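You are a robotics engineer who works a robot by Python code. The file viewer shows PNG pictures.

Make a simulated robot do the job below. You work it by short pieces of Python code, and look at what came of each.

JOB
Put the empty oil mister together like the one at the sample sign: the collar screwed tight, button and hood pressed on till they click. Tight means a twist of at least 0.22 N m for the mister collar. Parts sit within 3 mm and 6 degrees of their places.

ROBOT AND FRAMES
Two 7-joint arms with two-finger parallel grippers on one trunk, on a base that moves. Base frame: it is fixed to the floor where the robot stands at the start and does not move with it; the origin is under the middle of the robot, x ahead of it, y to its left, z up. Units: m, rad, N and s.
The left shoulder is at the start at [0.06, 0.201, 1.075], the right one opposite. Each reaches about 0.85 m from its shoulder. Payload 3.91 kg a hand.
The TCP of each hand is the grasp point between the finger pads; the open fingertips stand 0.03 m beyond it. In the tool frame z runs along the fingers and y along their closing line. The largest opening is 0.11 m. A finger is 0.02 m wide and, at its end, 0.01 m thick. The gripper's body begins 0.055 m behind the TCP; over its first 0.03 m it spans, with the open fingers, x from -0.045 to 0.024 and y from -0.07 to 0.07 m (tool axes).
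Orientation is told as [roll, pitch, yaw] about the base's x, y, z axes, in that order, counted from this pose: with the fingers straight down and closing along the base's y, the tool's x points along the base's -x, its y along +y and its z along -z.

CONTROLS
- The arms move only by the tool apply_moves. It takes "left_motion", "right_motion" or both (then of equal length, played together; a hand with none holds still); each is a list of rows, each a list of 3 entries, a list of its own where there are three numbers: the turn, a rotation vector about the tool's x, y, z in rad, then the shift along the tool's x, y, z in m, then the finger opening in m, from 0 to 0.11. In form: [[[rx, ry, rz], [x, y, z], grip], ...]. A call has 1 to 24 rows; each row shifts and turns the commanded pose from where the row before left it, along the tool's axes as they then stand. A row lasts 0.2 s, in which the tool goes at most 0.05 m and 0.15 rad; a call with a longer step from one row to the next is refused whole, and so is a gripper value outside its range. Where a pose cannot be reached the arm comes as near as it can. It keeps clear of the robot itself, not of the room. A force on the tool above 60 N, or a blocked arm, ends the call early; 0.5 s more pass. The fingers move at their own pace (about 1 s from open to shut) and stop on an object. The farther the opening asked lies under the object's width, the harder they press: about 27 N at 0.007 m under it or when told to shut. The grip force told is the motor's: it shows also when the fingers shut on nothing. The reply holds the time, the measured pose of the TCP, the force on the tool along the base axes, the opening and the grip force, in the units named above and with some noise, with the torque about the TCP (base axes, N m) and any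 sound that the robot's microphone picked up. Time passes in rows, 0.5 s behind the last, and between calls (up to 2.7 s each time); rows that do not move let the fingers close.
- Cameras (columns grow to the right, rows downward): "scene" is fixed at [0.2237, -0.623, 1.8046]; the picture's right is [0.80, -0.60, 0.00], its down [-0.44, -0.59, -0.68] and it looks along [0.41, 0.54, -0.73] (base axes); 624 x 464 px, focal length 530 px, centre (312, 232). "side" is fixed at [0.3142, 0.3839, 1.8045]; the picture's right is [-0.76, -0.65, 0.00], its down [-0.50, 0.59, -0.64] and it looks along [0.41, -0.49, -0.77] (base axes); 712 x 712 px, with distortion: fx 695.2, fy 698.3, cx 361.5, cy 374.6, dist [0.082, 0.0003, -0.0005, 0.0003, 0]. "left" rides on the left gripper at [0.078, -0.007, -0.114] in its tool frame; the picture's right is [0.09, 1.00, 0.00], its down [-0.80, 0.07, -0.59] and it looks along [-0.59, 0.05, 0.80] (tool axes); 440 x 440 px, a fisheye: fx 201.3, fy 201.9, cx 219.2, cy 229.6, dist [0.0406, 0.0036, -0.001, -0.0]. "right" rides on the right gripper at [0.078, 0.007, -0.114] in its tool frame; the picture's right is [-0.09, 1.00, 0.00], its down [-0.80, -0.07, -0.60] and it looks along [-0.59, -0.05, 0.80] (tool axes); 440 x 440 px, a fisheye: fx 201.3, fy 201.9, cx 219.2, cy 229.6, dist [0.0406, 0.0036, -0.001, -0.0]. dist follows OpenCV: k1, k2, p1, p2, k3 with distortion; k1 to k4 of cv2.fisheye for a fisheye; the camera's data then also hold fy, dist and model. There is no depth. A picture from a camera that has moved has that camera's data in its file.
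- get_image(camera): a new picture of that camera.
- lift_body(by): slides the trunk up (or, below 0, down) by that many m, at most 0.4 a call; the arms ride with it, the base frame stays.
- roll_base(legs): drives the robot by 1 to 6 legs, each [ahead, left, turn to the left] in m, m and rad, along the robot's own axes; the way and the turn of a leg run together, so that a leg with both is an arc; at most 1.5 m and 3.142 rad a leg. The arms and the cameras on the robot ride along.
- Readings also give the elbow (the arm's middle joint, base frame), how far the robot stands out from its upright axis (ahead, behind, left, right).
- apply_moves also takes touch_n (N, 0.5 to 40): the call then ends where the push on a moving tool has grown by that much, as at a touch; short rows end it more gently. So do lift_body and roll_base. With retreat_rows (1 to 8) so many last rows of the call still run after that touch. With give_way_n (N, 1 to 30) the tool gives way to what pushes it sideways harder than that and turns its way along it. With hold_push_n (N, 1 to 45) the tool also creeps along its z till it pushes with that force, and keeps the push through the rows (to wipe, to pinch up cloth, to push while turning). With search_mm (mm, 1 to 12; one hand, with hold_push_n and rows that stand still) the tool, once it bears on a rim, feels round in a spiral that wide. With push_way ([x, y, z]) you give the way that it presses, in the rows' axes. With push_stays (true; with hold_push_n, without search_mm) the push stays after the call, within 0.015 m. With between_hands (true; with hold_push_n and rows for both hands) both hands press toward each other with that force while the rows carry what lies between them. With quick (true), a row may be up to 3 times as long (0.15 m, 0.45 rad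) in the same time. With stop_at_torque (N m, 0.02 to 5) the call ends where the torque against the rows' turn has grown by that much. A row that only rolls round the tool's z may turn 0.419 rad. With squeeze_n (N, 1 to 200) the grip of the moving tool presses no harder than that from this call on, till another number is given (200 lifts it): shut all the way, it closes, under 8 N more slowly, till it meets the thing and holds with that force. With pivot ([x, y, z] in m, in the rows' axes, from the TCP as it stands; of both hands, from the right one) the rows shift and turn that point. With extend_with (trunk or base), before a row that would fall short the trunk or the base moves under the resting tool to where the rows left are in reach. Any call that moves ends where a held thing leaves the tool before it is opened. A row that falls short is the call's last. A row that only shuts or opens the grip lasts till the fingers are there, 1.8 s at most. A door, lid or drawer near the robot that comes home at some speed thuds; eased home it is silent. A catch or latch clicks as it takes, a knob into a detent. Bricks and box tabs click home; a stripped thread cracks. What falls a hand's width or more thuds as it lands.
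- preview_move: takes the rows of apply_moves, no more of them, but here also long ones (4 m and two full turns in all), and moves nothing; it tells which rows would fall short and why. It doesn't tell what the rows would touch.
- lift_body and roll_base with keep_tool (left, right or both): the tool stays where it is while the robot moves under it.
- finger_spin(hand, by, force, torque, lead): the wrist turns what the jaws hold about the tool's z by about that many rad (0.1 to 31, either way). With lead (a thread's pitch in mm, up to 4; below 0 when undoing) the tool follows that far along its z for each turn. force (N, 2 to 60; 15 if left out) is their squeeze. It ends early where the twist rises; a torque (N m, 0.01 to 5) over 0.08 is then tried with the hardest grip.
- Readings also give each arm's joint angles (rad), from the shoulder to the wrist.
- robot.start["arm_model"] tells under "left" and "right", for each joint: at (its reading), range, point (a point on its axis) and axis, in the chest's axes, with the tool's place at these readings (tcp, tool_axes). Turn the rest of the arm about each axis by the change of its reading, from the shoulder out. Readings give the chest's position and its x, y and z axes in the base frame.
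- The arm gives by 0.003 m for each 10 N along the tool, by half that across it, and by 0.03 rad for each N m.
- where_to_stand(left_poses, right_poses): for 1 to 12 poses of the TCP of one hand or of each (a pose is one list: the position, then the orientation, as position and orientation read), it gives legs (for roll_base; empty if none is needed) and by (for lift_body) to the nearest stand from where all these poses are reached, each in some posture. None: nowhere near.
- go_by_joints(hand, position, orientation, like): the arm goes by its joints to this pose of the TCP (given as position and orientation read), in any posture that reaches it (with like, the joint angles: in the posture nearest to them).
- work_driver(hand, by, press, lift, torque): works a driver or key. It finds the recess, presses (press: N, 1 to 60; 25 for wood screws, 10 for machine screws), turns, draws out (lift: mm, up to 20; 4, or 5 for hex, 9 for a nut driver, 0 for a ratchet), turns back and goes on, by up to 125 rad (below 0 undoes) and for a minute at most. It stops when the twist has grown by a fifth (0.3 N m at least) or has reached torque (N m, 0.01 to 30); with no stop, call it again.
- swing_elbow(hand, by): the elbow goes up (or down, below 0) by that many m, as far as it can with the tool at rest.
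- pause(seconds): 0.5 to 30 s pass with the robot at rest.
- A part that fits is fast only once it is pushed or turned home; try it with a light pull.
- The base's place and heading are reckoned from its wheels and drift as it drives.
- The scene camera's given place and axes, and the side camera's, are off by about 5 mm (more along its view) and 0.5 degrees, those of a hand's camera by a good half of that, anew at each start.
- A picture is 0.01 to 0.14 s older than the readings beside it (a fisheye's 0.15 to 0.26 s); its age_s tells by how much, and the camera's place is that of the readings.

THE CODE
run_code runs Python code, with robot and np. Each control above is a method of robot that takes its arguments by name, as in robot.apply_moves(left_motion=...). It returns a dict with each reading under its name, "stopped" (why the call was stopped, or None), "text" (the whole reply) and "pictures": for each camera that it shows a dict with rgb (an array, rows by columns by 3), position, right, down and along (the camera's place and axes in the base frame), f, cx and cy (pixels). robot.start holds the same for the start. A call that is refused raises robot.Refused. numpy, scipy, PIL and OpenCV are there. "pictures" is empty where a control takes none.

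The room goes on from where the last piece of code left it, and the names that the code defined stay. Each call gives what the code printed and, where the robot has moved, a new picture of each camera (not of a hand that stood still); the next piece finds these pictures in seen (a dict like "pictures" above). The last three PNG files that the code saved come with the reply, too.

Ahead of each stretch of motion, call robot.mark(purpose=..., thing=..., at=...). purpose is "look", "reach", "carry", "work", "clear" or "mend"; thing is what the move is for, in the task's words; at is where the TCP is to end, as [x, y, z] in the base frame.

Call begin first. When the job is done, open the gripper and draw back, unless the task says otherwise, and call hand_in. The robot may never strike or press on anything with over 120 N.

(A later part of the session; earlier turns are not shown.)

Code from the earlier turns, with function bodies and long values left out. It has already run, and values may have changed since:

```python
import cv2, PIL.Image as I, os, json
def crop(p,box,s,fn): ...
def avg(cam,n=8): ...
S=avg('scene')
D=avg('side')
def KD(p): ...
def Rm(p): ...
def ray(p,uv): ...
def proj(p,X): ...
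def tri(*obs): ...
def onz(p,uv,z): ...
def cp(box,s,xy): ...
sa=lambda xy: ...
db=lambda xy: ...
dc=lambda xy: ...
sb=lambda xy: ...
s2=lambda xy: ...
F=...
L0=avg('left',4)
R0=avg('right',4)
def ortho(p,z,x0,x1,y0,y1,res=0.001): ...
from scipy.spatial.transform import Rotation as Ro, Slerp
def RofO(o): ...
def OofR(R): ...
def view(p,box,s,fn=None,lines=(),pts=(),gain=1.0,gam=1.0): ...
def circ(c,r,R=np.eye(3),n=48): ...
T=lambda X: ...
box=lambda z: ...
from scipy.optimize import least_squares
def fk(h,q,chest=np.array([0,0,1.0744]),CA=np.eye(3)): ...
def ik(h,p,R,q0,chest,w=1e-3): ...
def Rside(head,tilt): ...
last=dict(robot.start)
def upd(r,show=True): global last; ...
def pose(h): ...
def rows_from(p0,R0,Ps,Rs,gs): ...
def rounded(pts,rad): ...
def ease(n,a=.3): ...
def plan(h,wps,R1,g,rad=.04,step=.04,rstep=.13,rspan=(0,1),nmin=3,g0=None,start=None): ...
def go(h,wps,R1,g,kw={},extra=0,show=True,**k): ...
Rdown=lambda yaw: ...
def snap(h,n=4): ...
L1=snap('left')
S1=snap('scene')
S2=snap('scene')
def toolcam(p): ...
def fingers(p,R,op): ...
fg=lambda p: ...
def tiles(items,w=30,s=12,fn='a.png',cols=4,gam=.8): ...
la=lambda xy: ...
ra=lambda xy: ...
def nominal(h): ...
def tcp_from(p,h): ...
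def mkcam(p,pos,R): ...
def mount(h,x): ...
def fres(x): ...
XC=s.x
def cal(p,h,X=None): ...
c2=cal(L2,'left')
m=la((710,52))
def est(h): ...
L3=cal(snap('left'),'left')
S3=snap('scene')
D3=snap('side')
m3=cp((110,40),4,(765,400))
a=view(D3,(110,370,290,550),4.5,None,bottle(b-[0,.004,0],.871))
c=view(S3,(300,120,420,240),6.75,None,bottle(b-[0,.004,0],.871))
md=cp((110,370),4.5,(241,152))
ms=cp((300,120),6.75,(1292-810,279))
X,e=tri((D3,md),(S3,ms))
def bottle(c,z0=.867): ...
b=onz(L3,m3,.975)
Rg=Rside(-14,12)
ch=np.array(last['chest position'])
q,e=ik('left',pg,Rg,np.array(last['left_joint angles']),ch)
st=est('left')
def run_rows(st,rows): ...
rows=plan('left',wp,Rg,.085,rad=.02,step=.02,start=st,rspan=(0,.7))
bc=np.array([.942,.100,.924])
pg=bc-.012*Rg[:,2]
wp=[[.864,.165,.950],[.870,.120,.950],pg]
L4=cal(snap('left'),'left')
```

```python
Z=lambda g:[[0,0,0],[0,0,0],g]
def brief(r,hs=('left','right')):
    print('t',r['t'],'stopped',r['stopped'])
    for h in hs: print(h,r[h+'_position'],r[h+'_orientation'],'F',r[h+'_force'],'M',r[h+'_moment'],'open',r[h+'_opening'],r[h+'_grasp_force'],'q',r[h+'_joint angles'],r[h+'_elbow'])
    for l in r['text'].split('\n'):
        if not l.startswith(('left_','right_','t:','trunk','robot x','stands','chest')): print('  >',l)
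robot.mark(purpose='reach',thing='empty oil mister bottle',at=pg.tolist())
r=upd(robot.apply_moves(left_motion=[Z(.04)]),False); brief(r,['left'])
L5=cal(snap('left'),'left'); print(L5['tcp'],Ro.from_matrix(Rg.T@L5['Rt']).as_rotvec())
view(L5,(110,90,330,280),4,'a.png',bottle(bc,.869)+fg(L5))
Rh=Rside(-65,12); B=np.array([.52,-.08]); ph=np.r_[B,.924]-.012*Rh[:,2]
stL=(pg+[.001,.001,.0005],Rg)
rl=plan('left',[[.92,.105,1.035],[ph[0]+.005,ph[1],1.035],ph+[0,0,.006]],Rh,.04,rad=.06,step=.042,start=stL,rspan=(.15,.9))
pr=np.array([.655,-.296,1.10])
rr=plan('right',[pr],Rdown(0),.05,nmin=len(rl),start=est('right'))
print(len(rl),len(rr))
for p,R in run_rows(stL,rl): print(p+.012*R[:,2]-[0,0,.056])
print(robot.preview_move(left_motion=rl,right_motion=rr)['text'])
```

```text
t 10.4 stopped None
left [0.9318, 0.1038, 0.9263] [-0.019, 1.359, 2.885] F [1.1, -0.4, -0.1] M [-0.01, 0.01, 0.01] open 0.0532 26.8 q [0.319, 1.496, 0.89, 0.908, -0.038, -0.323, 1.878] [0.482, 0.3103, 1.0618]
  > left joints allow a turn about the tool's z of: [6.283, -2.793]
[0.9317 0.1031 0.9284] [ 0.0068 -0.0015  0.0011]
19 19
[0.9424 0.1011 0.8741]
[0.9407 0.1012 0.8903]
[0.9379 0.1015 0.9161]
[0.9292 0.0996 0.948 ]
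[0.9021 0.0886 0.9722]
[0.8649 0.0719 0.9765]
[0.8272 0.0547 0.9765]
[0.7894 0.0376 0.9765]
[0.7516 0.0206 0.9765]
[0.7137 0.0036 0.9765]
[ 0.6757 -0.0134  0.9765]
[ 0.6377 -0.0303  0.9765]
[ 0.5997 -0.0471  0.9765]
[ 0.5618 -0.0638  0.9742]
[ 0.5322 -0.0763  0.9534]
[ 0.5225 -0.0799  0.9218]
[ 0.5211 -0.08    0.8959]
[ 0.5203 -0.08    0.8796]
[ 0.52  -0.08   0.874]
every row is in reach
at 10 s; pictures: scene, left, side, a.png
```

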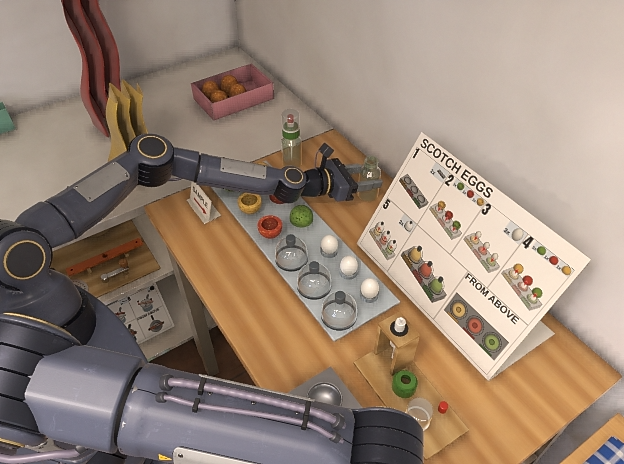

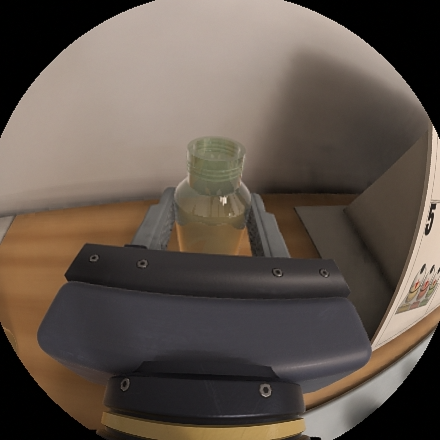

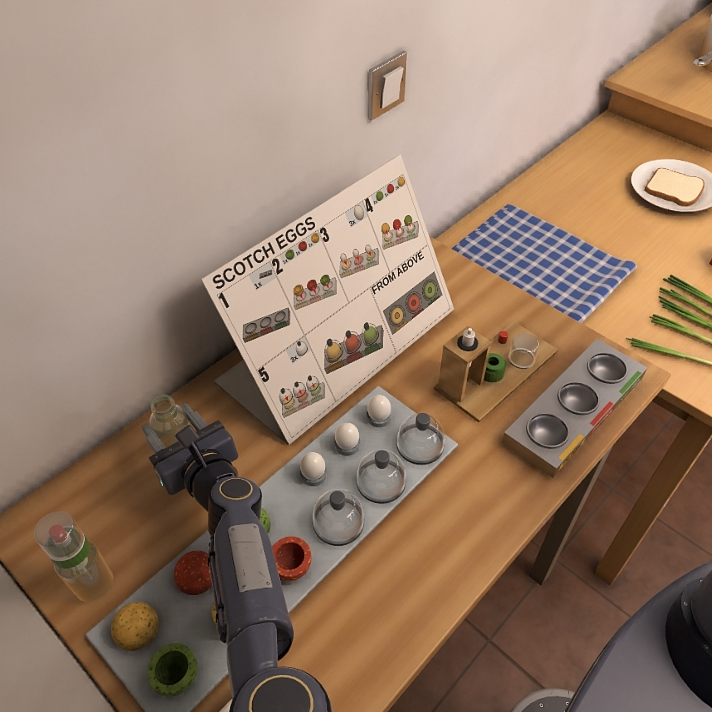

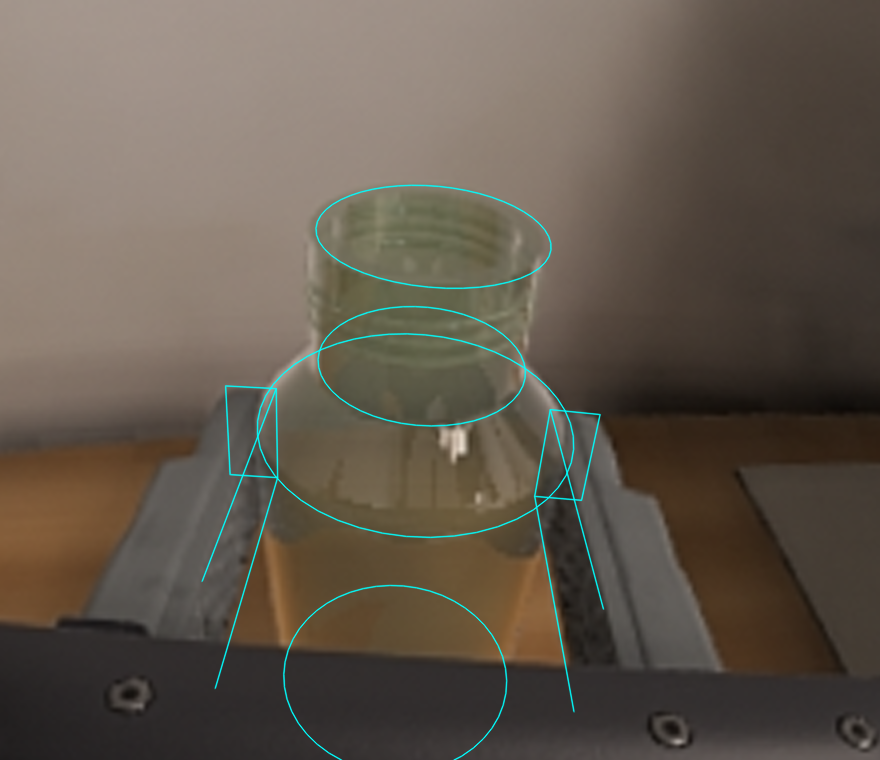

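```python
ys=[onz(S1,u,.87) for u in[(108,176),(126,189),(151,172)]]; print(ys)
assert min(a[1] for a in ys)>.5
robot.mark(purpose='carry',thing='empty oil mister bottle',at=ph.tolist())
r=upd(robot.apply_moves(left_motion=rl,right_motion=rr),False); brief(r)
if not r['stopped']:
    d=(Rh.T@[0,0,-.002]).tolist()
    r=upd(robot.apply_moves(left_motion=[[[0,0,0],d,.04]]*5,touch_n=2.5),False); brief(r)
L6=cal(snap('left'),'left');R6=cal(snap('right'),'right');S6=snap('scene');D6=snap('side'); print(L6['tcp'],R6['tcp'])
view(R6,(90,110,330,270),5.5,'a.png',fg(R6),[[.6681,-.2956,1.013],[.6678,-.296,.9823],[.6435,-.3531,.9061],[.6688,-.4271,.8939],[.6197,-.4136,.8784]])
```

```text
[array([0.4303, 0.5599, 0.87  ]), array([0.4479, 0.483 , 0.87  ]), array([0.5291, 0.5063, 0.87  ])]
Traceback (most recent call last):
  File "code18", line 3, in <module>
    assert min(a[1] for a in ys)>.5
           ^^^^^^^^^^^^^^^^^^^^^^^^
AssertionError
at 10 s; pictures: none, as the robot has not moved
```

```python
ims=[ortho(p,.87,.3,.85,.3,.9,.0012) for p in (S1,cal(L0,'left'),cal(L1,'left'))]
I.fromarray(np.hstack(ims)).save('a.png')
view(S1,(60,40,220,230),5,'b.png')
q=np.array(last['left_joint angles'])
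for p,R in run_rows(stL,rl):
    q,e=ik('left',p,R,q,ch); print(np.round(q,2),fk('left',q,ch)[2][3],fk('left',q,ch)[2][5])
```

```text
[ 0.32  1.49  0.89  0.91 -0.03 -0.31  1.88] [0.483  0.3105 1.0653] [0.7364 0.1523 0.9752]
[ 0.31  1.44  0.86  0.94  0.03 -0.32  1.87] [0.4823 0.3126 1.0811] [0.7347 0.1525 0.9915]
[ 0.29  1.37  0.81  0.98  0.12 -0.33  1.85] [0.4802 0.3145 1.1059] [0.7319 0.1528 1.0172]
[ 0.27  1.28  0.77  1.05  0.22 -0.34  1.84] [0.4745 0.3173 1.1374] [0.7232 0.1508 1.0492]
[ 0.3   1.19  0.78  1.19  0.24 -0.35  1.84] [0.462  0.3333 1.1624] [0.6994 0.1514 1.0734]
[ 0.37  1.14  0.84  1.35  0.19 -0.37  1.85] [0.4498 0.3543 1.169 ] [0.6678 0.1506 1.0777]
[ 0.43  1.12  0.9   1.49  0.13 -0.38  1.86] [0.4393 0.3717 1.1706] [0.637  0.1489 1.0777]
[ 0.48  1.1   0.94  1.62  0.09 -0.39  1.87] [0.43   0.3856 1.1715] [0.6073 0.1467 1.0777]
[ 0.52  1.09  0.98  1.74  0.06 -0.39  1.87] [0.422  0.3966 1.1719] [0.5787 0.1438 1.0777]
[ 0.55  1.08  1.01  1.84  0.03 -0.4   1.87] [0.4156 0.4049 1.1719] [0.5512 0.1402 1.0777]
[ 0.58  1.07  1.04  1.94  0.01 -0.4   1.87] [0.4109 0.4106 1.1717] [0.5247 0.1357 1.0777]
[ 0.59  1.07  1.06  2.03 -0.01 -0.4   1.86] [0.4083 0.4138 1.1715] [0.499  0.1304 1.0777]
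[ 0.59  1.07  1.08  2.11 -0.02 -0.41  1.86] [0.408  0.4142 1.1714] [0.4742 0.1241 1.0777]
[ 0.58  1.08  1.09  2.19 -0.04 -0.42  1.85] [0.4109 0.4119 1.1688] [0.4503 0.1168 1.0753]
[ 0.59  1.15  1.06  2.23 -0.1  -0.42  1.82] [0.4199 0.4106 1.1445] [0.4347 0.1122 1.0545]
[ 0.62  1.26  1.01  2.22 -0.2  -0.41  1.78] [0.4255 0.4127 1.1071] [0.4327 0.1124 1.0229]
[ 0.64  1.35  0.97  2.21 -0.26 -0.41  1.75] [0.4267 0.4137 1.0778] [0.4313 0.1123 0.9971]
[ 0.66  1.4   0.94  2.19 -0.31 -0.41  1.73] [0.4258 0.4143 1.0592] [0.4305 0.1123 0.9807]
[ 0.67  1.42  0.94  2.19 -0.32 -0.41  1.72] [0.4252 0.4145 1.0528] [0.4302 0.1123 0.9752]
at 10 s; pictures: a.png, b.png
```

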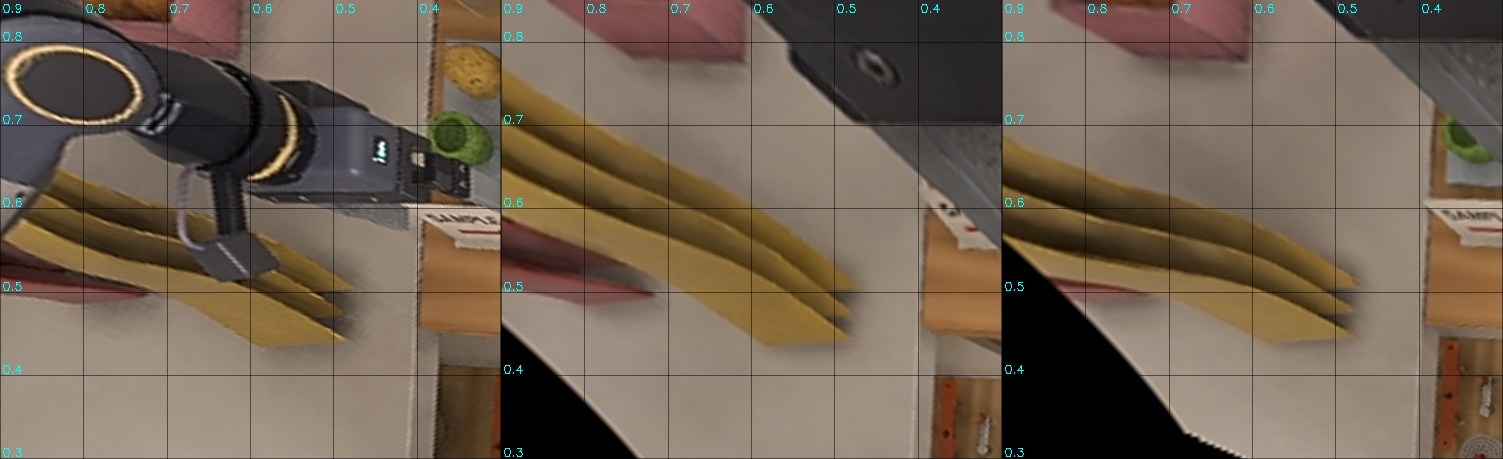

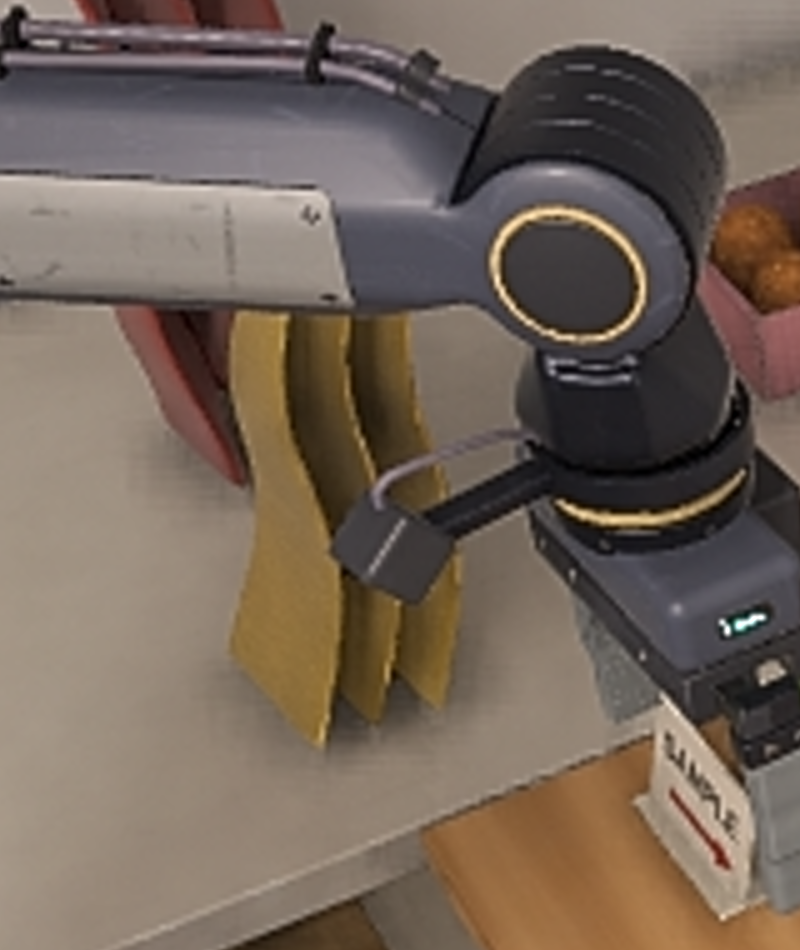

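```python
Rh=Rside(-50,12); B=np.array([.53,-.135]); ph=np.r_[B,.924]-.012*Rh[:,2]
rl=plan('left',[[.92,.103,1.035],[ph[0]+.005,ph[1],1.035],ph+[0,0,.006]],Rh,.04,rad=.06,step=.042,start=stL,rspan=(.25,.92))
q=np.array(last['left_joint angles'])
for p,R in run_rows(stL,rl):
    q,e=ik('left',p,R,q,ch); print(np.round(q,2),fk('left',q,ch)[2][3],fk('left',q,ch)[2][5],p)
rr=plan('right',[pr],Rdown(0),.05,nmin=len(rl),start=est('right'))
print(len(rl),len(rr),robot.preview_move(left_motion=rl,right_motion=rr)['text'])
S5=snap('scene')
I.fromarray(np.hstack([view(p,(80,60,180,210),4.5) for p in (S1,S2,S5)])).save('a.png')
```

```text
[ 0.32  1.49  0.89  0.91 -0.03 -0.32  1.88] [0.483  0.3104 1.0655] [0.7364 0.1522 0.9754] [0.931  0.1038 0.9327]
[ 0.31  1.44  0.86  0.94  0.03 -0.32  1.87] [0.4824 0.3124 1.0818] [0.7346 0.1521 0.9921] [0.9292 0.1037 0.9495]
[ 0.29  1.37  0.81  0.98  0.13 -0.33  1.85] [0.4803 0.3139 1.1073] [0.7318 0.1519 1.0186] [0.9263 0.1035 0.976 ]
[ 0.26  1.27  0.77  1.05  0.23 -0.35  1.84] [0.4746 0.316  1.1395] [0.7224 0.1482 1.0513] [0.917  0.0998 1.0086]
[ 0.26  1.18  0.76  1.2   0.29 -0.44  1.84] [0.4649 0.3228 1.167 ] [0.6951 0.1336 1.0744] [0.8897 0.0851 1.0318]
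[ 0.28  1.14  0.79  1.37  0.28 -0.55  1.86] [0.4578 0.3307 1.1788] [0.6598 0.1154 1.0777] [0.8537 0.0643 1.035 ]
[ 0.31  1.11  0.82  1.51  0.23 -0.6   1.89] [0.4511 0.3408 1.1845] [0.6272 0.1064 1.0777] [0.8175 0.0432 1.035 ]
[ 0.33  1.09  0.85  1.63  0.2  -0.64  1.9 ] [0.446  0.3474 1.1892] [0.5953 0.0971 1.0777] [0.7812 0.0221 1.035 ]
[ 0.34  1.07  0.88  1.75  0.18 -0.68  1.92] [0.4426 0.3507 1.1931] [0.5642 0.0876 1.0777] [0.745  0.0009 1.035 ]
[ 0.34  1.06  0.9   1.85  0.16 -0.72  1.93] [0.4411 0.3509 1.1963] [0.5338 0.0777 1.0777] [ 0.7088 -0.0202  1.035 ]
[ 0.33  1.06  0.91  1.94  0.15 -0.76  1.93] [0.4416 0.348  1.1989] [0.5041 0.0673 1.0777] [ 0.6726 -0.0413  1.035 ]
[ 0.3   1.06  0.93  2.03  0.15 -0.81  1.93] [0.4439 0.3416 1.2008] [0.475  0.0566 1.0777] [ 0.6364 -0.0625  1.035 ]
[ 0.27  1.07  0.94  2.1   0.15 -0.85  1.93] [0.4481 0.3315 1.2021] [0.4466 0.0454 1.0777] [ 0.6002 -0.0836  1.035 ]
[ 0.22  1.08  0.95  2.16  0.14 -0.91  1.93] [0.4545 0.3174 1.2013] [0.419  0.0338 1.0761] [ 0.564  -0.1046  1.0335]
[ 0.19  1.16  0.92  2.2   0.08 -0.96  1.93] [0.4671 0.3029 1.1823] [0.3984 0.0258 1.0565] [ 0.535  -0.121   1.0139]
[ 0.21  1.26  0.87  2.2  -0.05 -0.95  1.93] [0.4771 0.3013 1.1505] [0.3961 0.0276 1.0243] [ 0.525  -0.1259  0.9817]
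[ 0.22  1.33  0.82  2.18 -0.14 -0.98  1.94] [0.4831 0.2985 1.1245] [0.3946 0.0275 0.9977] [ 0.5236 -0.126   0.9551]
[ 0.24  1.38  0.78  2.17 -0.19 -0.99  1.94] [0.4856 0.2971 1.1083] [0.3938 0.0275 0.9809] [ 0.5227 -0.126   0.9382]
[ 0.24  1.4   0.77  2.16 -0.21 -1.    1.94] [0.4862 0.2967 1.1028] [0.3935 0.0275 0.9752] [ 0.5225 -0.126   0.9325]
19 19 every row is in reach
at 10 s; pictures: scene, side, a.png
```

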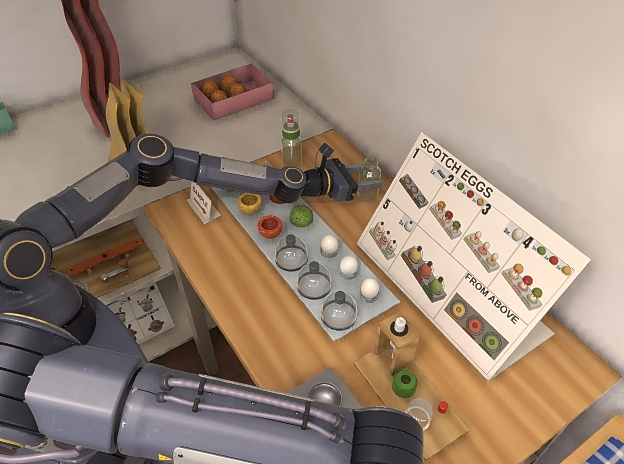

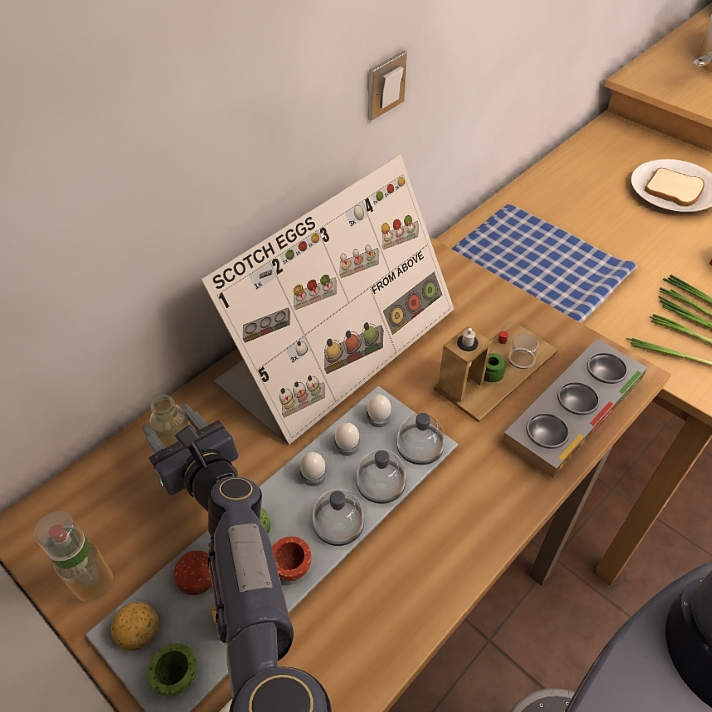

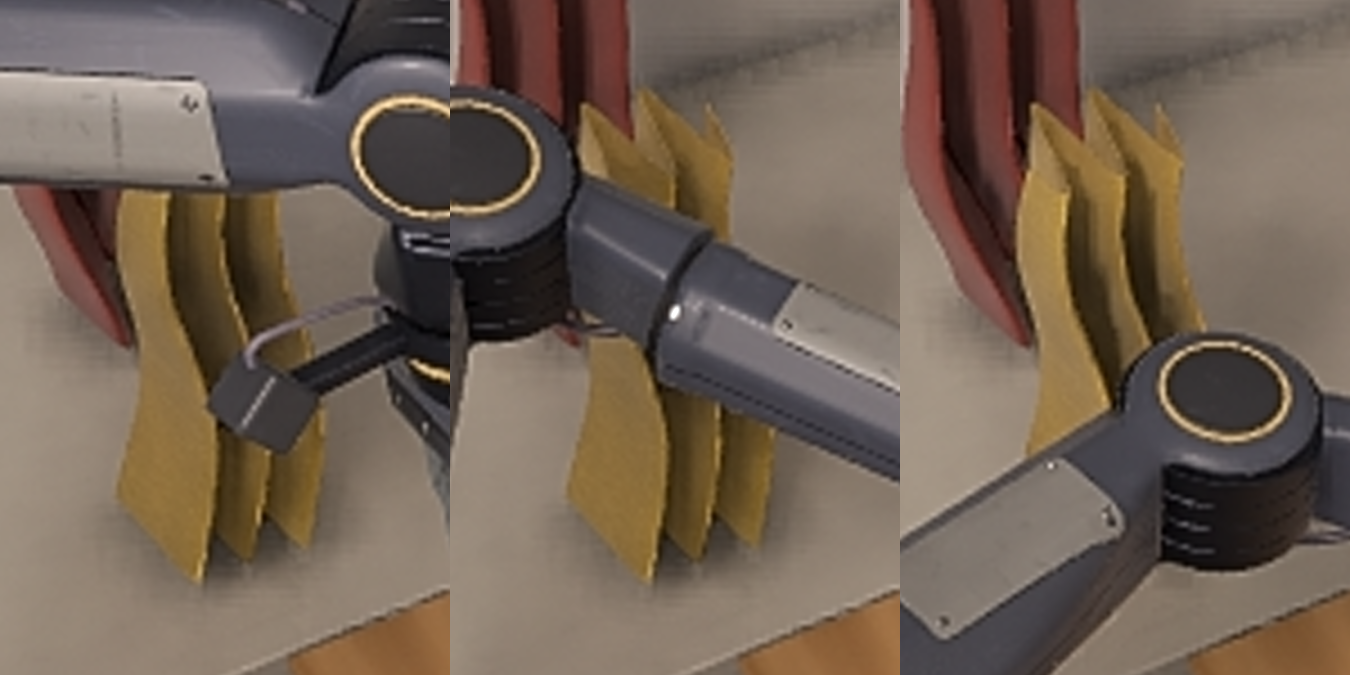

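```python
robot.mark(purpose='carry',thing='empty oil mister bottle',at=ph.tolist())
r=upd(robot.apply_moves(left_motion=rl,right_motion=rr),False); brief(r)
if not r['stopped']:
    d=(Rh.T@[0,0,-.002]).tolist()
    r=upd(robot.apply_moves(left_motion=[[[0,0,0],d,.04]]*4,touch_n=2.5),False); brief(r)
L6=cal(snap('left'),'left');R6=cal(snap('right'),'right');S6=snap('scene');D6=snap('side'); print(L6['tcp'],R6['tcp'])
view(R6,(90,110,330,270),5.5,'a.png',fg(R6),[[.6681,-.2956,1.013],[.6678,-.296,.9823],[.6435,-.3531,.9061],[.6688,-.4271,.8939],[.6197,-.4136,.8784]])
```

```text
t 15.4 stopped None
left [0.5222, -0.1271, 0.9302] [-0.035, 1.358, 2.241] F [1.7, 0.0, -1.7] M [0.01, 0.0, 0.02] open 0.0532 27.4 q [0.232, 1.398, 0.775, 2.168, -0.204, -1.014, 1.929] [0.4848, 0.2944, 1.1023]
right [0.6536, -0.2948, 1.0999] [-0.001, 0.004, -0.001] F [-0.3, 0.0, -0.6] M [0.03, 0.01, 0.02] open 0.0498 0.1 q [0.197, 0.579, 0.326, 1.124, -0.529, 1.504, 0.129] [0.3454, -0.3332, 1.3263]
  > left joints allow a turn about the tool's z of: [5.411, -2.094]
  > right joints allow a turn about the tool's z of: [3.142, -3.316]
t 16.7 stopped stopped in row 4 (left hand): the force on the tool changed by as much as was asked; the commanded pose now lies on the row's line, as far along as the tool got
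left [0.5232, -0.1281, 0.9265] [-0.037, 1.358, 2.239] F [0.0, -0.3, -0.9] M [-0.07, 0.0, 0.02] open 0.0536 26.6 q [0.236, 1.41, 0.768, 2.162, -0.218, -1.014, 1.929] [0.4865, 0.2943, 1.0995]
right [0.6533, -0.2944, 1.0998] [-0.001, 0.004, -0.001] F [0.4, 0.1, 0.7] M [0.02, 0.0, 0.03] open 0.0498 0.0 q [0.197, 0.578, 0.326, 1.126, -0.529, 1.504, 0.129] [0.3399, -0.3344, 1.3278]
  > left joints allow a turn about the tool's z of: [5.411, -2.094]
  > stopped in row 4 (left hand): the force on the tool changed by as much as was asked; the commanded pose now lies on the row's line, as far along as the tool got
[ 0.5232 -0.128   0.9269] [ 0.6543 -0.2947  1.0989]
at 17 s; pictures: scene, right, left, side, a.png
```

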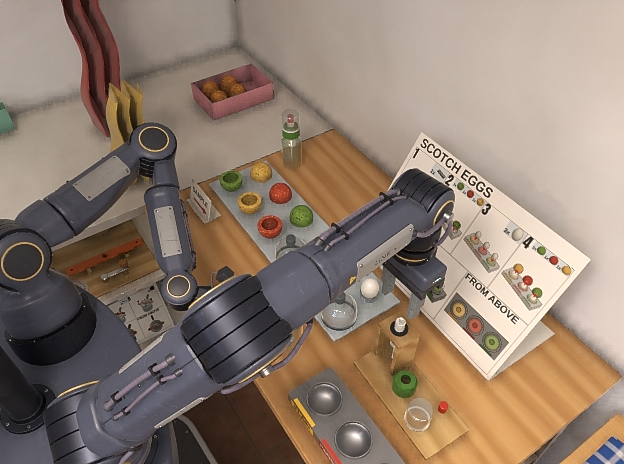

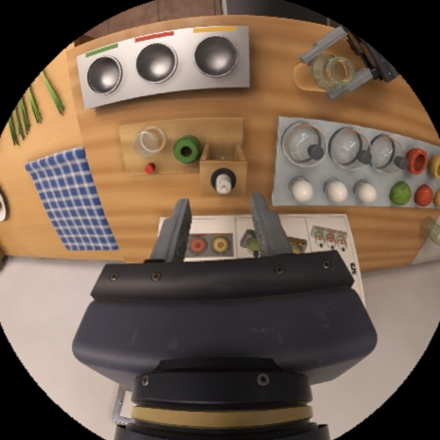

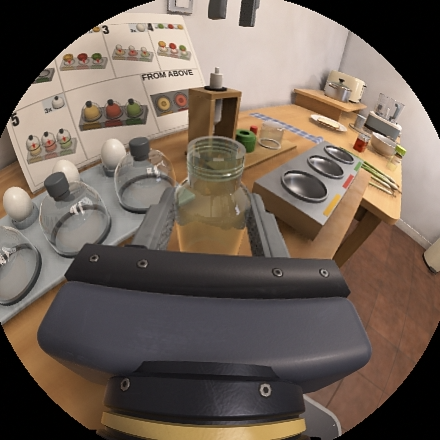

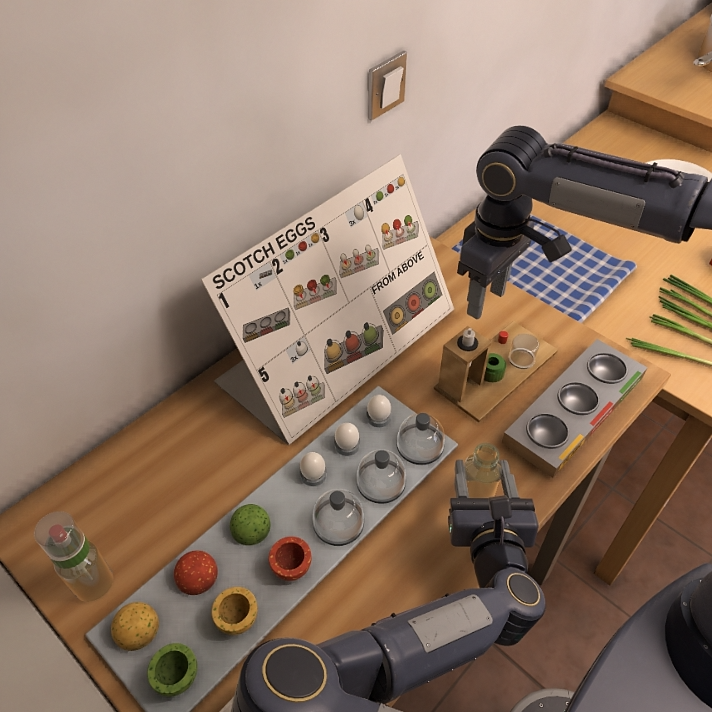

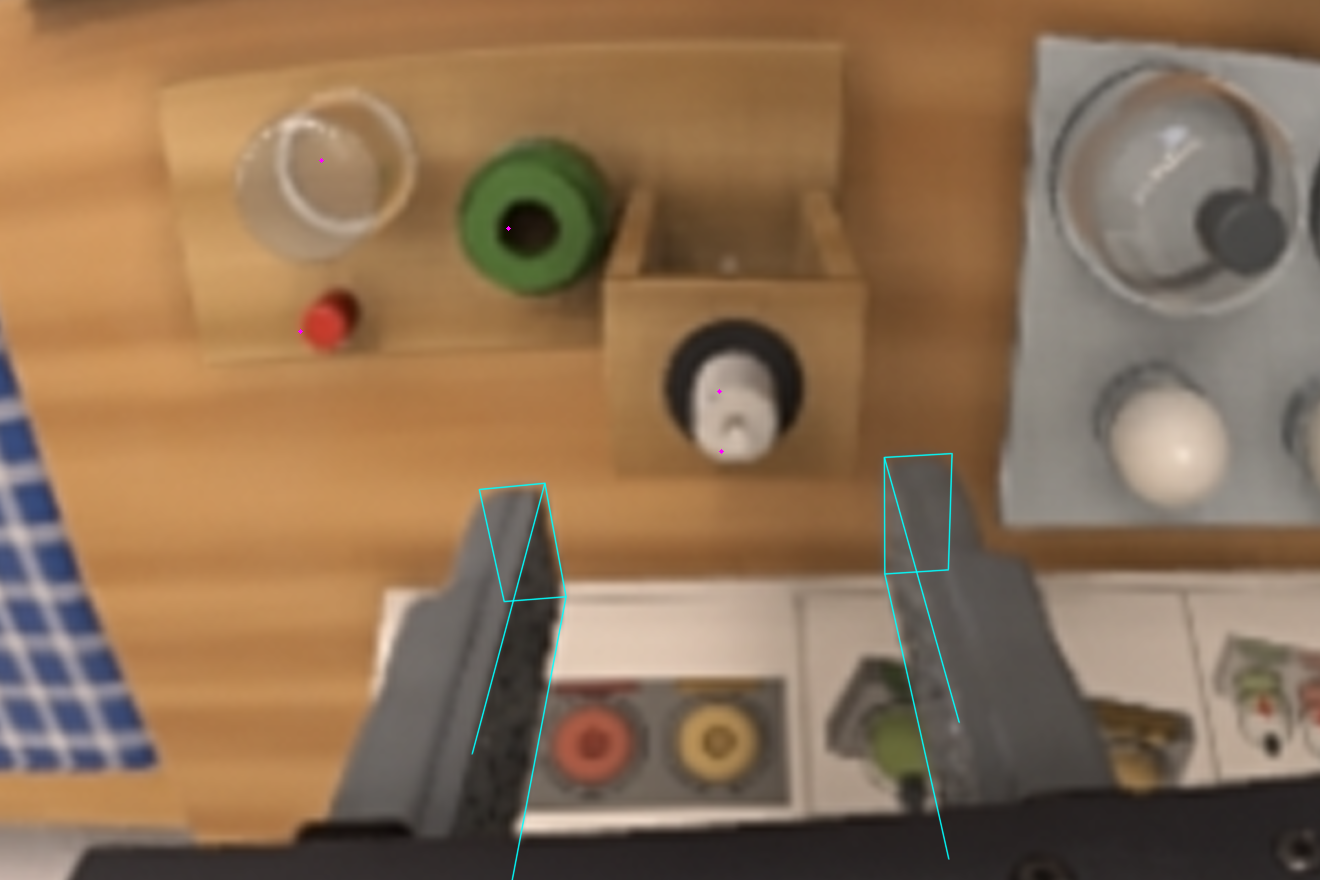

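```python
view(L6,(180,55,300,185),9,'a.png',gam=.8)
view(R6,(115,110,255,205),10,'b.png',gam=.8)
a=view(L6,(195,0,270,40),8,None,fg(R6),gam=.7); b=view(R6,(290,20,390,110),6,None,bottle(B,.869)+fg(L6)); c=view(D6,(440,425,530,510),6.67,None,bottle(B,.869)+fg(L6)); d=view(D6,(455,265,515,325),10,None,fg(R6))
def sheet(ims,cols,fn):
    H=max(i.shape[0] for i in ims);W=max(i.shape[1] for i in ims)
    ims=[np.pad(i,((0,H-i.shape[0]),(0,W-i.shape[1]),(0,0))) for i in ims]
    while len(ims)%cols: ims.append(0*ims[0])
    I.fromarray(np.vstack([np.hstack(ims[i:i+cols]) for i in range(0,len(ims),cols)])).save(fn)
sheet([a,b,c,d],2,'c.png')
```

```text
at 17 s; pictures: a.png, b.png, c.png
```

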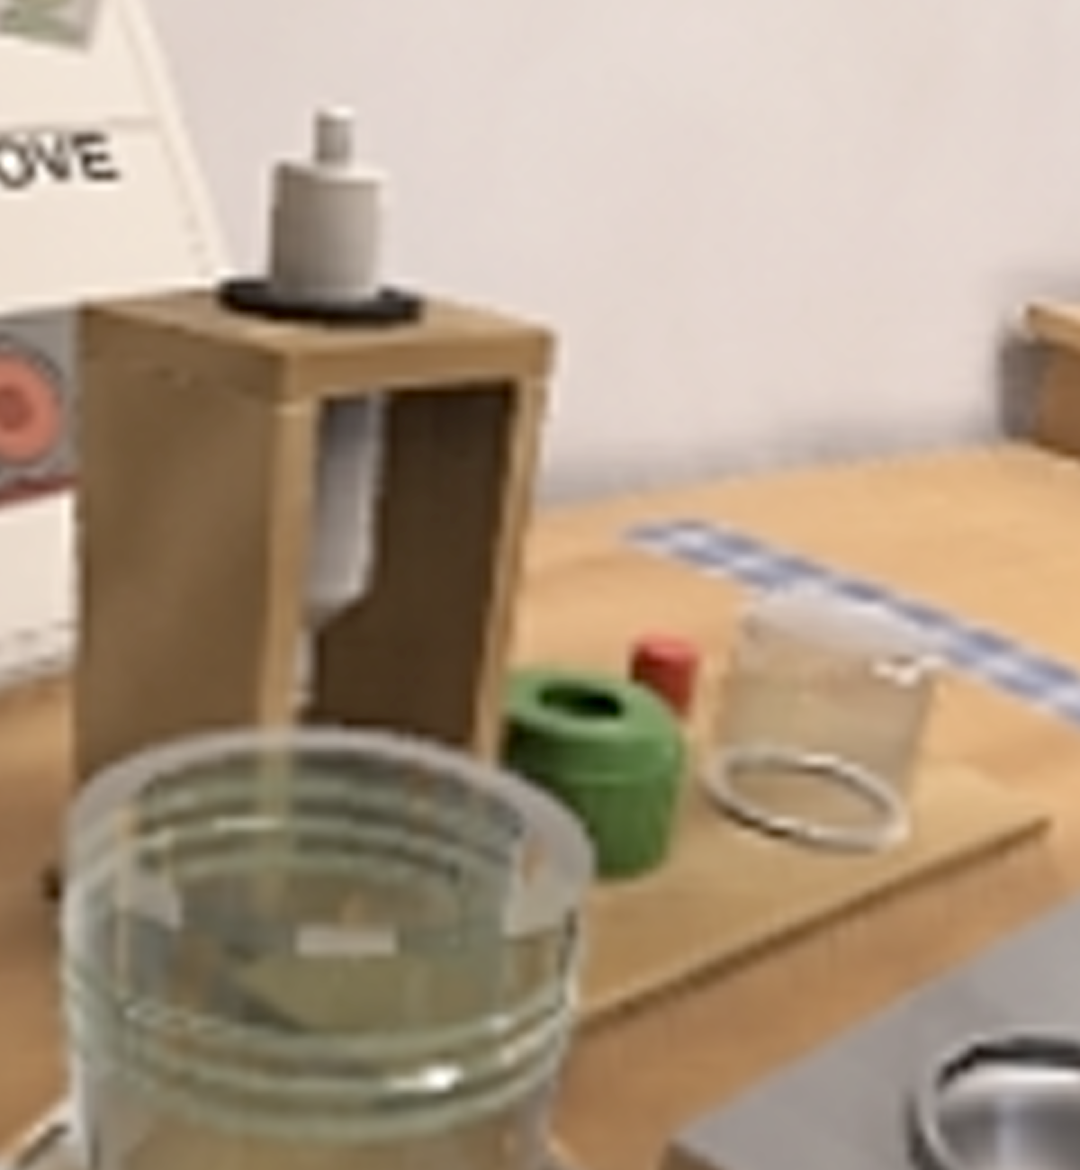

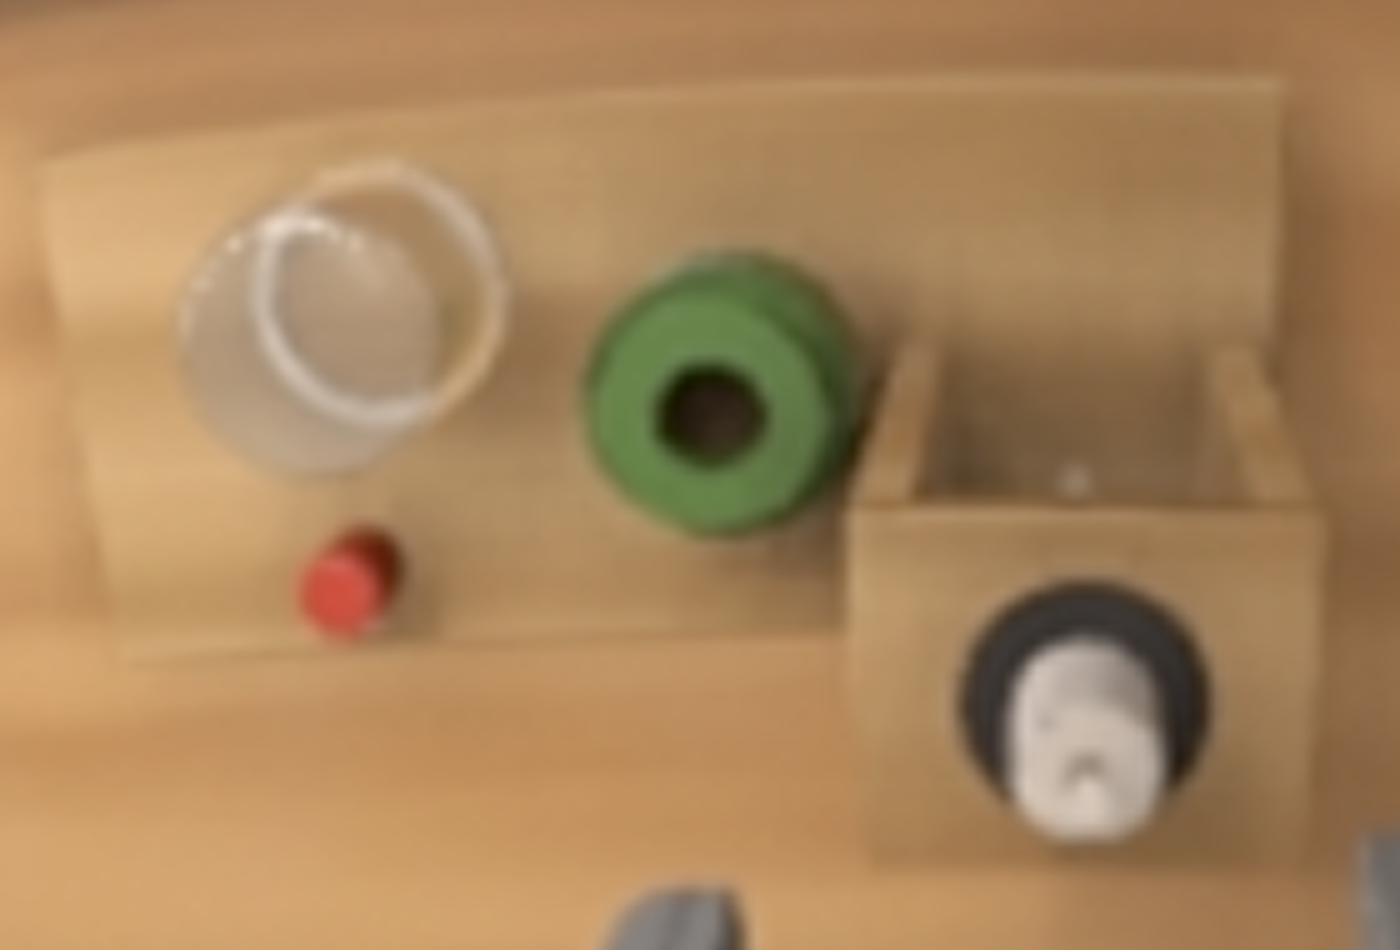

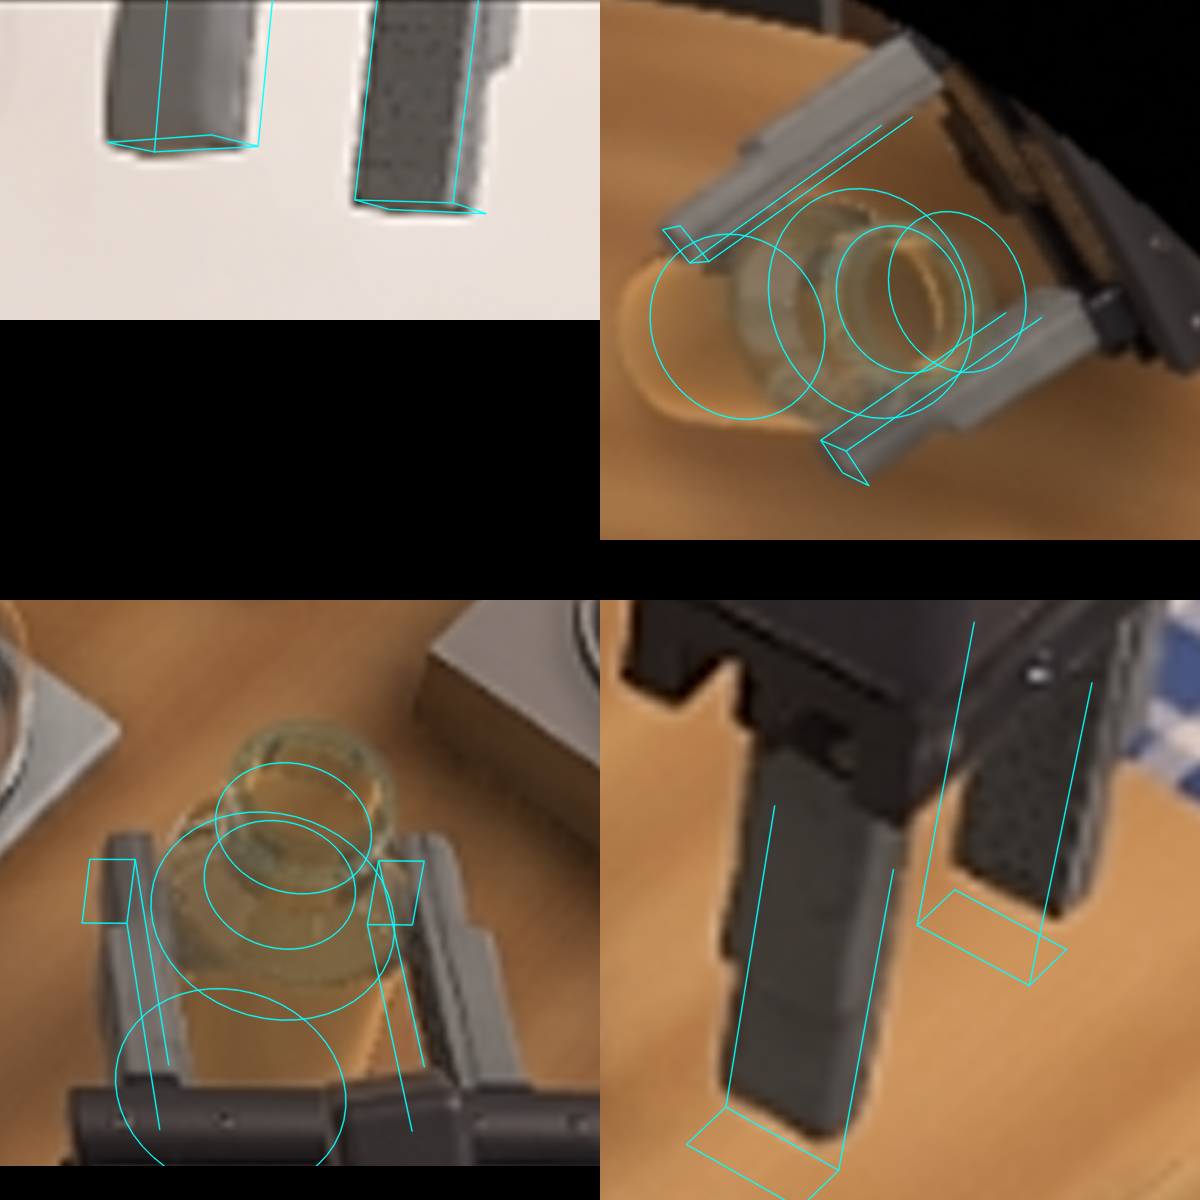

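```python
ST={}  # station: hand,p,R
def station(name,h):
    p,R=est(h); ST[name]=(h,p,R)
def st_from(name,h,c):
    b,Bm=c['raw']['tcp'],c['raw']['Rt']; ST[name]=(h,(c['tcp']+b)/2,c['Rt']@Ro.from_rotvec(Ro.from_matrix(c['Rt'].T@Bm).as_rotvec()/2).as_matrix())
st_from('L6','left',L6); st_from('R6','right',R6); st_from('L2','left',c2); st_from('L1','left',cal(L1,'left'))
OBS=[] # cam, point, uv, sigma
l6=lambda xy:cp((180,55),9,xy); r6=lambda xy:cp((115,110),10,xy); d9=lambda xy:cp((430,315),9,xy); s8=lambda xy:cp((370,305),8,xy)
for k,(a,b) in F.items():
    if k in('sign_br','sample_hood'): continue
    sg=.8 if k.startswith(('sign','tray')) else .4
    OBS+=[('S',k,a,sg),('D',k,b,sg)]
for k,a,b in [('stem',(336,108),(1088,798)),('flange',(322,296),(1085,704)),('collar_top',(580,700),(711,415)),('button_top',(666,648),(340,594)),('hood_bot',(805,797),(381,294)),('hood_top',(845,635),(310,343)),('board2',(1048,815),(45,161)),('stand1',(283,352),(1322,512)),('stand2',(555,332),(848,505)),('board1',None,(1280,80)),('board3',None,(122,662))]:
    if a: OBS.append(('L6',k,l6(a),.4))
    OBS.append(('R6',k,r6(b),.4))
r55=lambda xy:cp((90,110),5.5,xy)
OBS+=[('R6','tray2',r55((1040,37)),.5),('R6','tray1',r55((1002,526)),.5),('L2','bottle_mouth',la((710,52)),.4),('L2','sample_btn',cp((30,150),10,(313,268)),.4)]
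OBS+=[('L6','mouth',l6((331,852)),.5),('R6','mouth',cp((290,20),6,(924-600,297)),.6),('D','mouth',cp((440,425),6.67,(311,784-600)),.4)]
fc=lambda st,op,sx,sy:(st,np.array([sx*.0097,sy*op/2,.03]))
OBS+=[('L6',fc('R6',.0498,-1,-1),cp((195,0),8,(352,204)),.5),('L6',fc('R6',.0498,1,-1),cp((195,0),8,(452,207)),.7),('L6',fc('R6',.0498,1,1),cp((195,0),8,(252,151)),.7),
('D',fc('R6',.0498,-1,-1),cp((455,265),10,(950-600,863-600)),.4),('D',fc('R6',.0498,1,-1),cp((455,265),10,(1057-600,920-600)),.4),
('D',fc('L6',.0536,1,-1),cp((440,425),6.67,(153,832-600)),.5),('D',fc('L6',.0536,1,1),cp((440,425),6.67,(404,834-600)),.5),
('D',fc('L2',.1102,1,-1),cp((110,420),5,(114,338)),.5),('D',fc('L2',.1102,1,1),cp((110,420),5,(472,80)),.5),
('S',fc('L2',.1102,-1,-1),cp((280,140),10,(1030-800,53)),.7),('S',fc('L2',.1102,1,1),cp((280,140),10,(1293-800,228)),.7)]
def BA(verbose=True):
    global XC,PT,CAMS,SP
    names=sorted({o[1] for o in OBS if isinstance(o[1],str)}); sts=list(ST)
    base={'S':S,'D':D}
    def build(x):
        cams={};sp={}
        for i,k in enumerate('SD'):
            y=x[19+6*i:25+6*i]; cams[k]=mkcam(base[k],base[k]['position']+y[:3],Rm(base[k])@Ro.from_rotvec(y[3:]).as_matrix())
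        for i,k in enumerate(sts):
            y=x[31+6*i:37+6*i]; h,p,R=ST[k]; p=p+y[:3]; R=R@Ro.from_rotvec(y[3:]).as_matrix(); sp[k]=(p,R)
            c,Rc=mount(h,x[:6] if h=='left' else x[6:12]); cams[k]=mkcam(L0 if h=='left' else R0,p+R@c,R@Rc)
        return cams,sp
    n0=31+6*len(sts); x0=np.r_[XC,np.zeros(n0-19)]; cams,_=build(x0)
    P0=[tri(*[(cams[o[0]],o[2]) for o in OBS if isinstance(o[1],str) and o[1]==k])[0] for k in names]
    x0=np.r_[x0,np.ravel(P0)]
    def res(x,ret=False):
        cams,sp=build(x); P=dict(zip(names,x[n0:].reshape(-1,3))); out=[]; rep=[]
        for k,c in cams.items():
            oo=[o for o in OBS if o[0]==k]
            if not oo: continue
            X=np.array([P[o[1]] if isinstance(o[1],str) else sp[o[1][0]][0]+sp[o[1][0]][1]@o[1][1] for o in oo])
            e=proj(c,X)-np.array([o[2] for o in oo]); out.append((e/np.array([o[3] for o in oo])[:,None]).ravel()); rep+=[(k,o[1],a) for o,a in zip(oo,e)]
        if ret: return rep
        out+=[fres(x[:19]),x[19:31]/np.tile([.008]*3+[.01]*3,2),x[31:n0]/np.tile([.0007]*3+[.001]*3,len(sts))]
        return np.concatenate(out)
    s=least_squares(res,x0,x_scale=.001,loss='soft_l1',f_scale=2.); XC=s.x[:19]; CAMS,SP=build(s.x); PT=dict(zip(names,s.x[n0:].reshape(-1,3)))
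    if verbose:
        print('cost',s.cost,len(s.fun)-len(x0),'\nL',XC[:6],'\nR',XC[6:12],XC[12:],'\nS',s.x[19:25],'\nD',s.x[25:31])
        for i,k in enumerate(sts): print(k,SP[k][0],s.x[31+6*i:37+6*i])
        for k in names: print(k,PT[k])
        for a in res(s.x,True):
            if np.linalg.norm(a[2])>1: print('res',a)
BA()
def useC(k,p):
    q=dict(CAMS[k]); q['rgb']=p['rgb']
    if k in SP: q['tcp'],q['Rt']=SP[k]; q['open']=p.get('open',.05)
    return q
def pump(c,R=np.eye(3)): return [circ(np.array(c)+R@[0,0,z],r,R) for z,r in[(0,.016),(-.0025,.016),(0,.009),(.021,.009),(.030,.003),(-.047,.009),(-.095,.0025)]]
sheet([view(useC('L6',L6),(180,55,260,155),8,None,pump(PT['flange'])),view(useC('R6',R6),(195,135,255,210),10.6,None,pump(PT['flange'])),view(useC('S',S),(370,310,425,378),11.6,None,pump(PT['flange']))],3,'a.png')
```

```text
cost 38.4612492510906 120 
L [-0.002   0.005   0.0018 -0.0013  0.0058  0.0001] 
R [ 0.0043 -0.0004 -0.0016 -0.002  -0.0001 -0.0017] [ 0.0097  0.0284  0.      0.0231 -0.064   0.0451  0.0247] 
S [ 0.0023 -0.0001 -0.009   0.005   0.0005 -0.0039] 
D [-0.0015 -0.0011 -0.0063 -0.0032 -0.0053  0.0024]
L6 [ 0.5226 -0.1276  0.927 ] [-0.0005  0.0004  0.0003 -0.0001  0.0002 -0.0001]
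R6 [ 0.6548 -0.2948  1.0993] [ 0.001  -0.0002 -0.     -0.     -0.0002  0.0002]
L2 [0.8009 0.1716 1.0145] [-0.0003 -0.0002 -0.0002 -0.0001 -0.0001  0.0001]
L1 [0.4776 0.0356 1.1847] [-0. -0. -0. -0. -0.  0.]
board1 [ 0.6065 -0.2531  0.8649]
board2 [ 0.5882 -0.4693  0.8639]
board3 [ 0.6851 -0.4787  0.866 ]
bottle_mouth [0.9093 0.1672 0.9737]
button_top [ 0.6737 -0.4234  0.8838]
collar_top [ 0.6483 -0.3494  0.8958]
flange [ 0.6721 -0.2925  0.9735]
hood_bot [ 0.6246 -0.4097  0.868 ]
hood_top [ 0.624  -0.4096  0.9069]
mouth [ 0.5326 -0.1393  0.9718]
sample_btn [0.8618 0.3196 1.0144]
sign_bl [ 0.8138 -0.0181  0.8634]
sign_tl [ 0.9602 -0.0262  1.1266]
sign_tr [ 0.9347 -0.4443  1.1243]
stand1 [ 0.6501 -0.2611  0.9704]
stand2 [ 0.6445 -0.319   0.9709]
stem [ 0.6718 -0.2922  1.0044]
tray1 [ 0.7751 -0.2017  0.8686]
tray2 [ 0.6056 -0.1924  0.8663]
res ('S', ('L2', array([-0.0097, -0.0551,  0.03  ])), array([ 0.4768, -1.1291]))
res ('D', 'tray1', array([-0.9876, -1.0837]))
res ('L6', ('R6', array([ 0.0097, -0.0249,  0.03  ])), array([-0.8275, -0.5867]))
at 17 s; pictures: a.png
```

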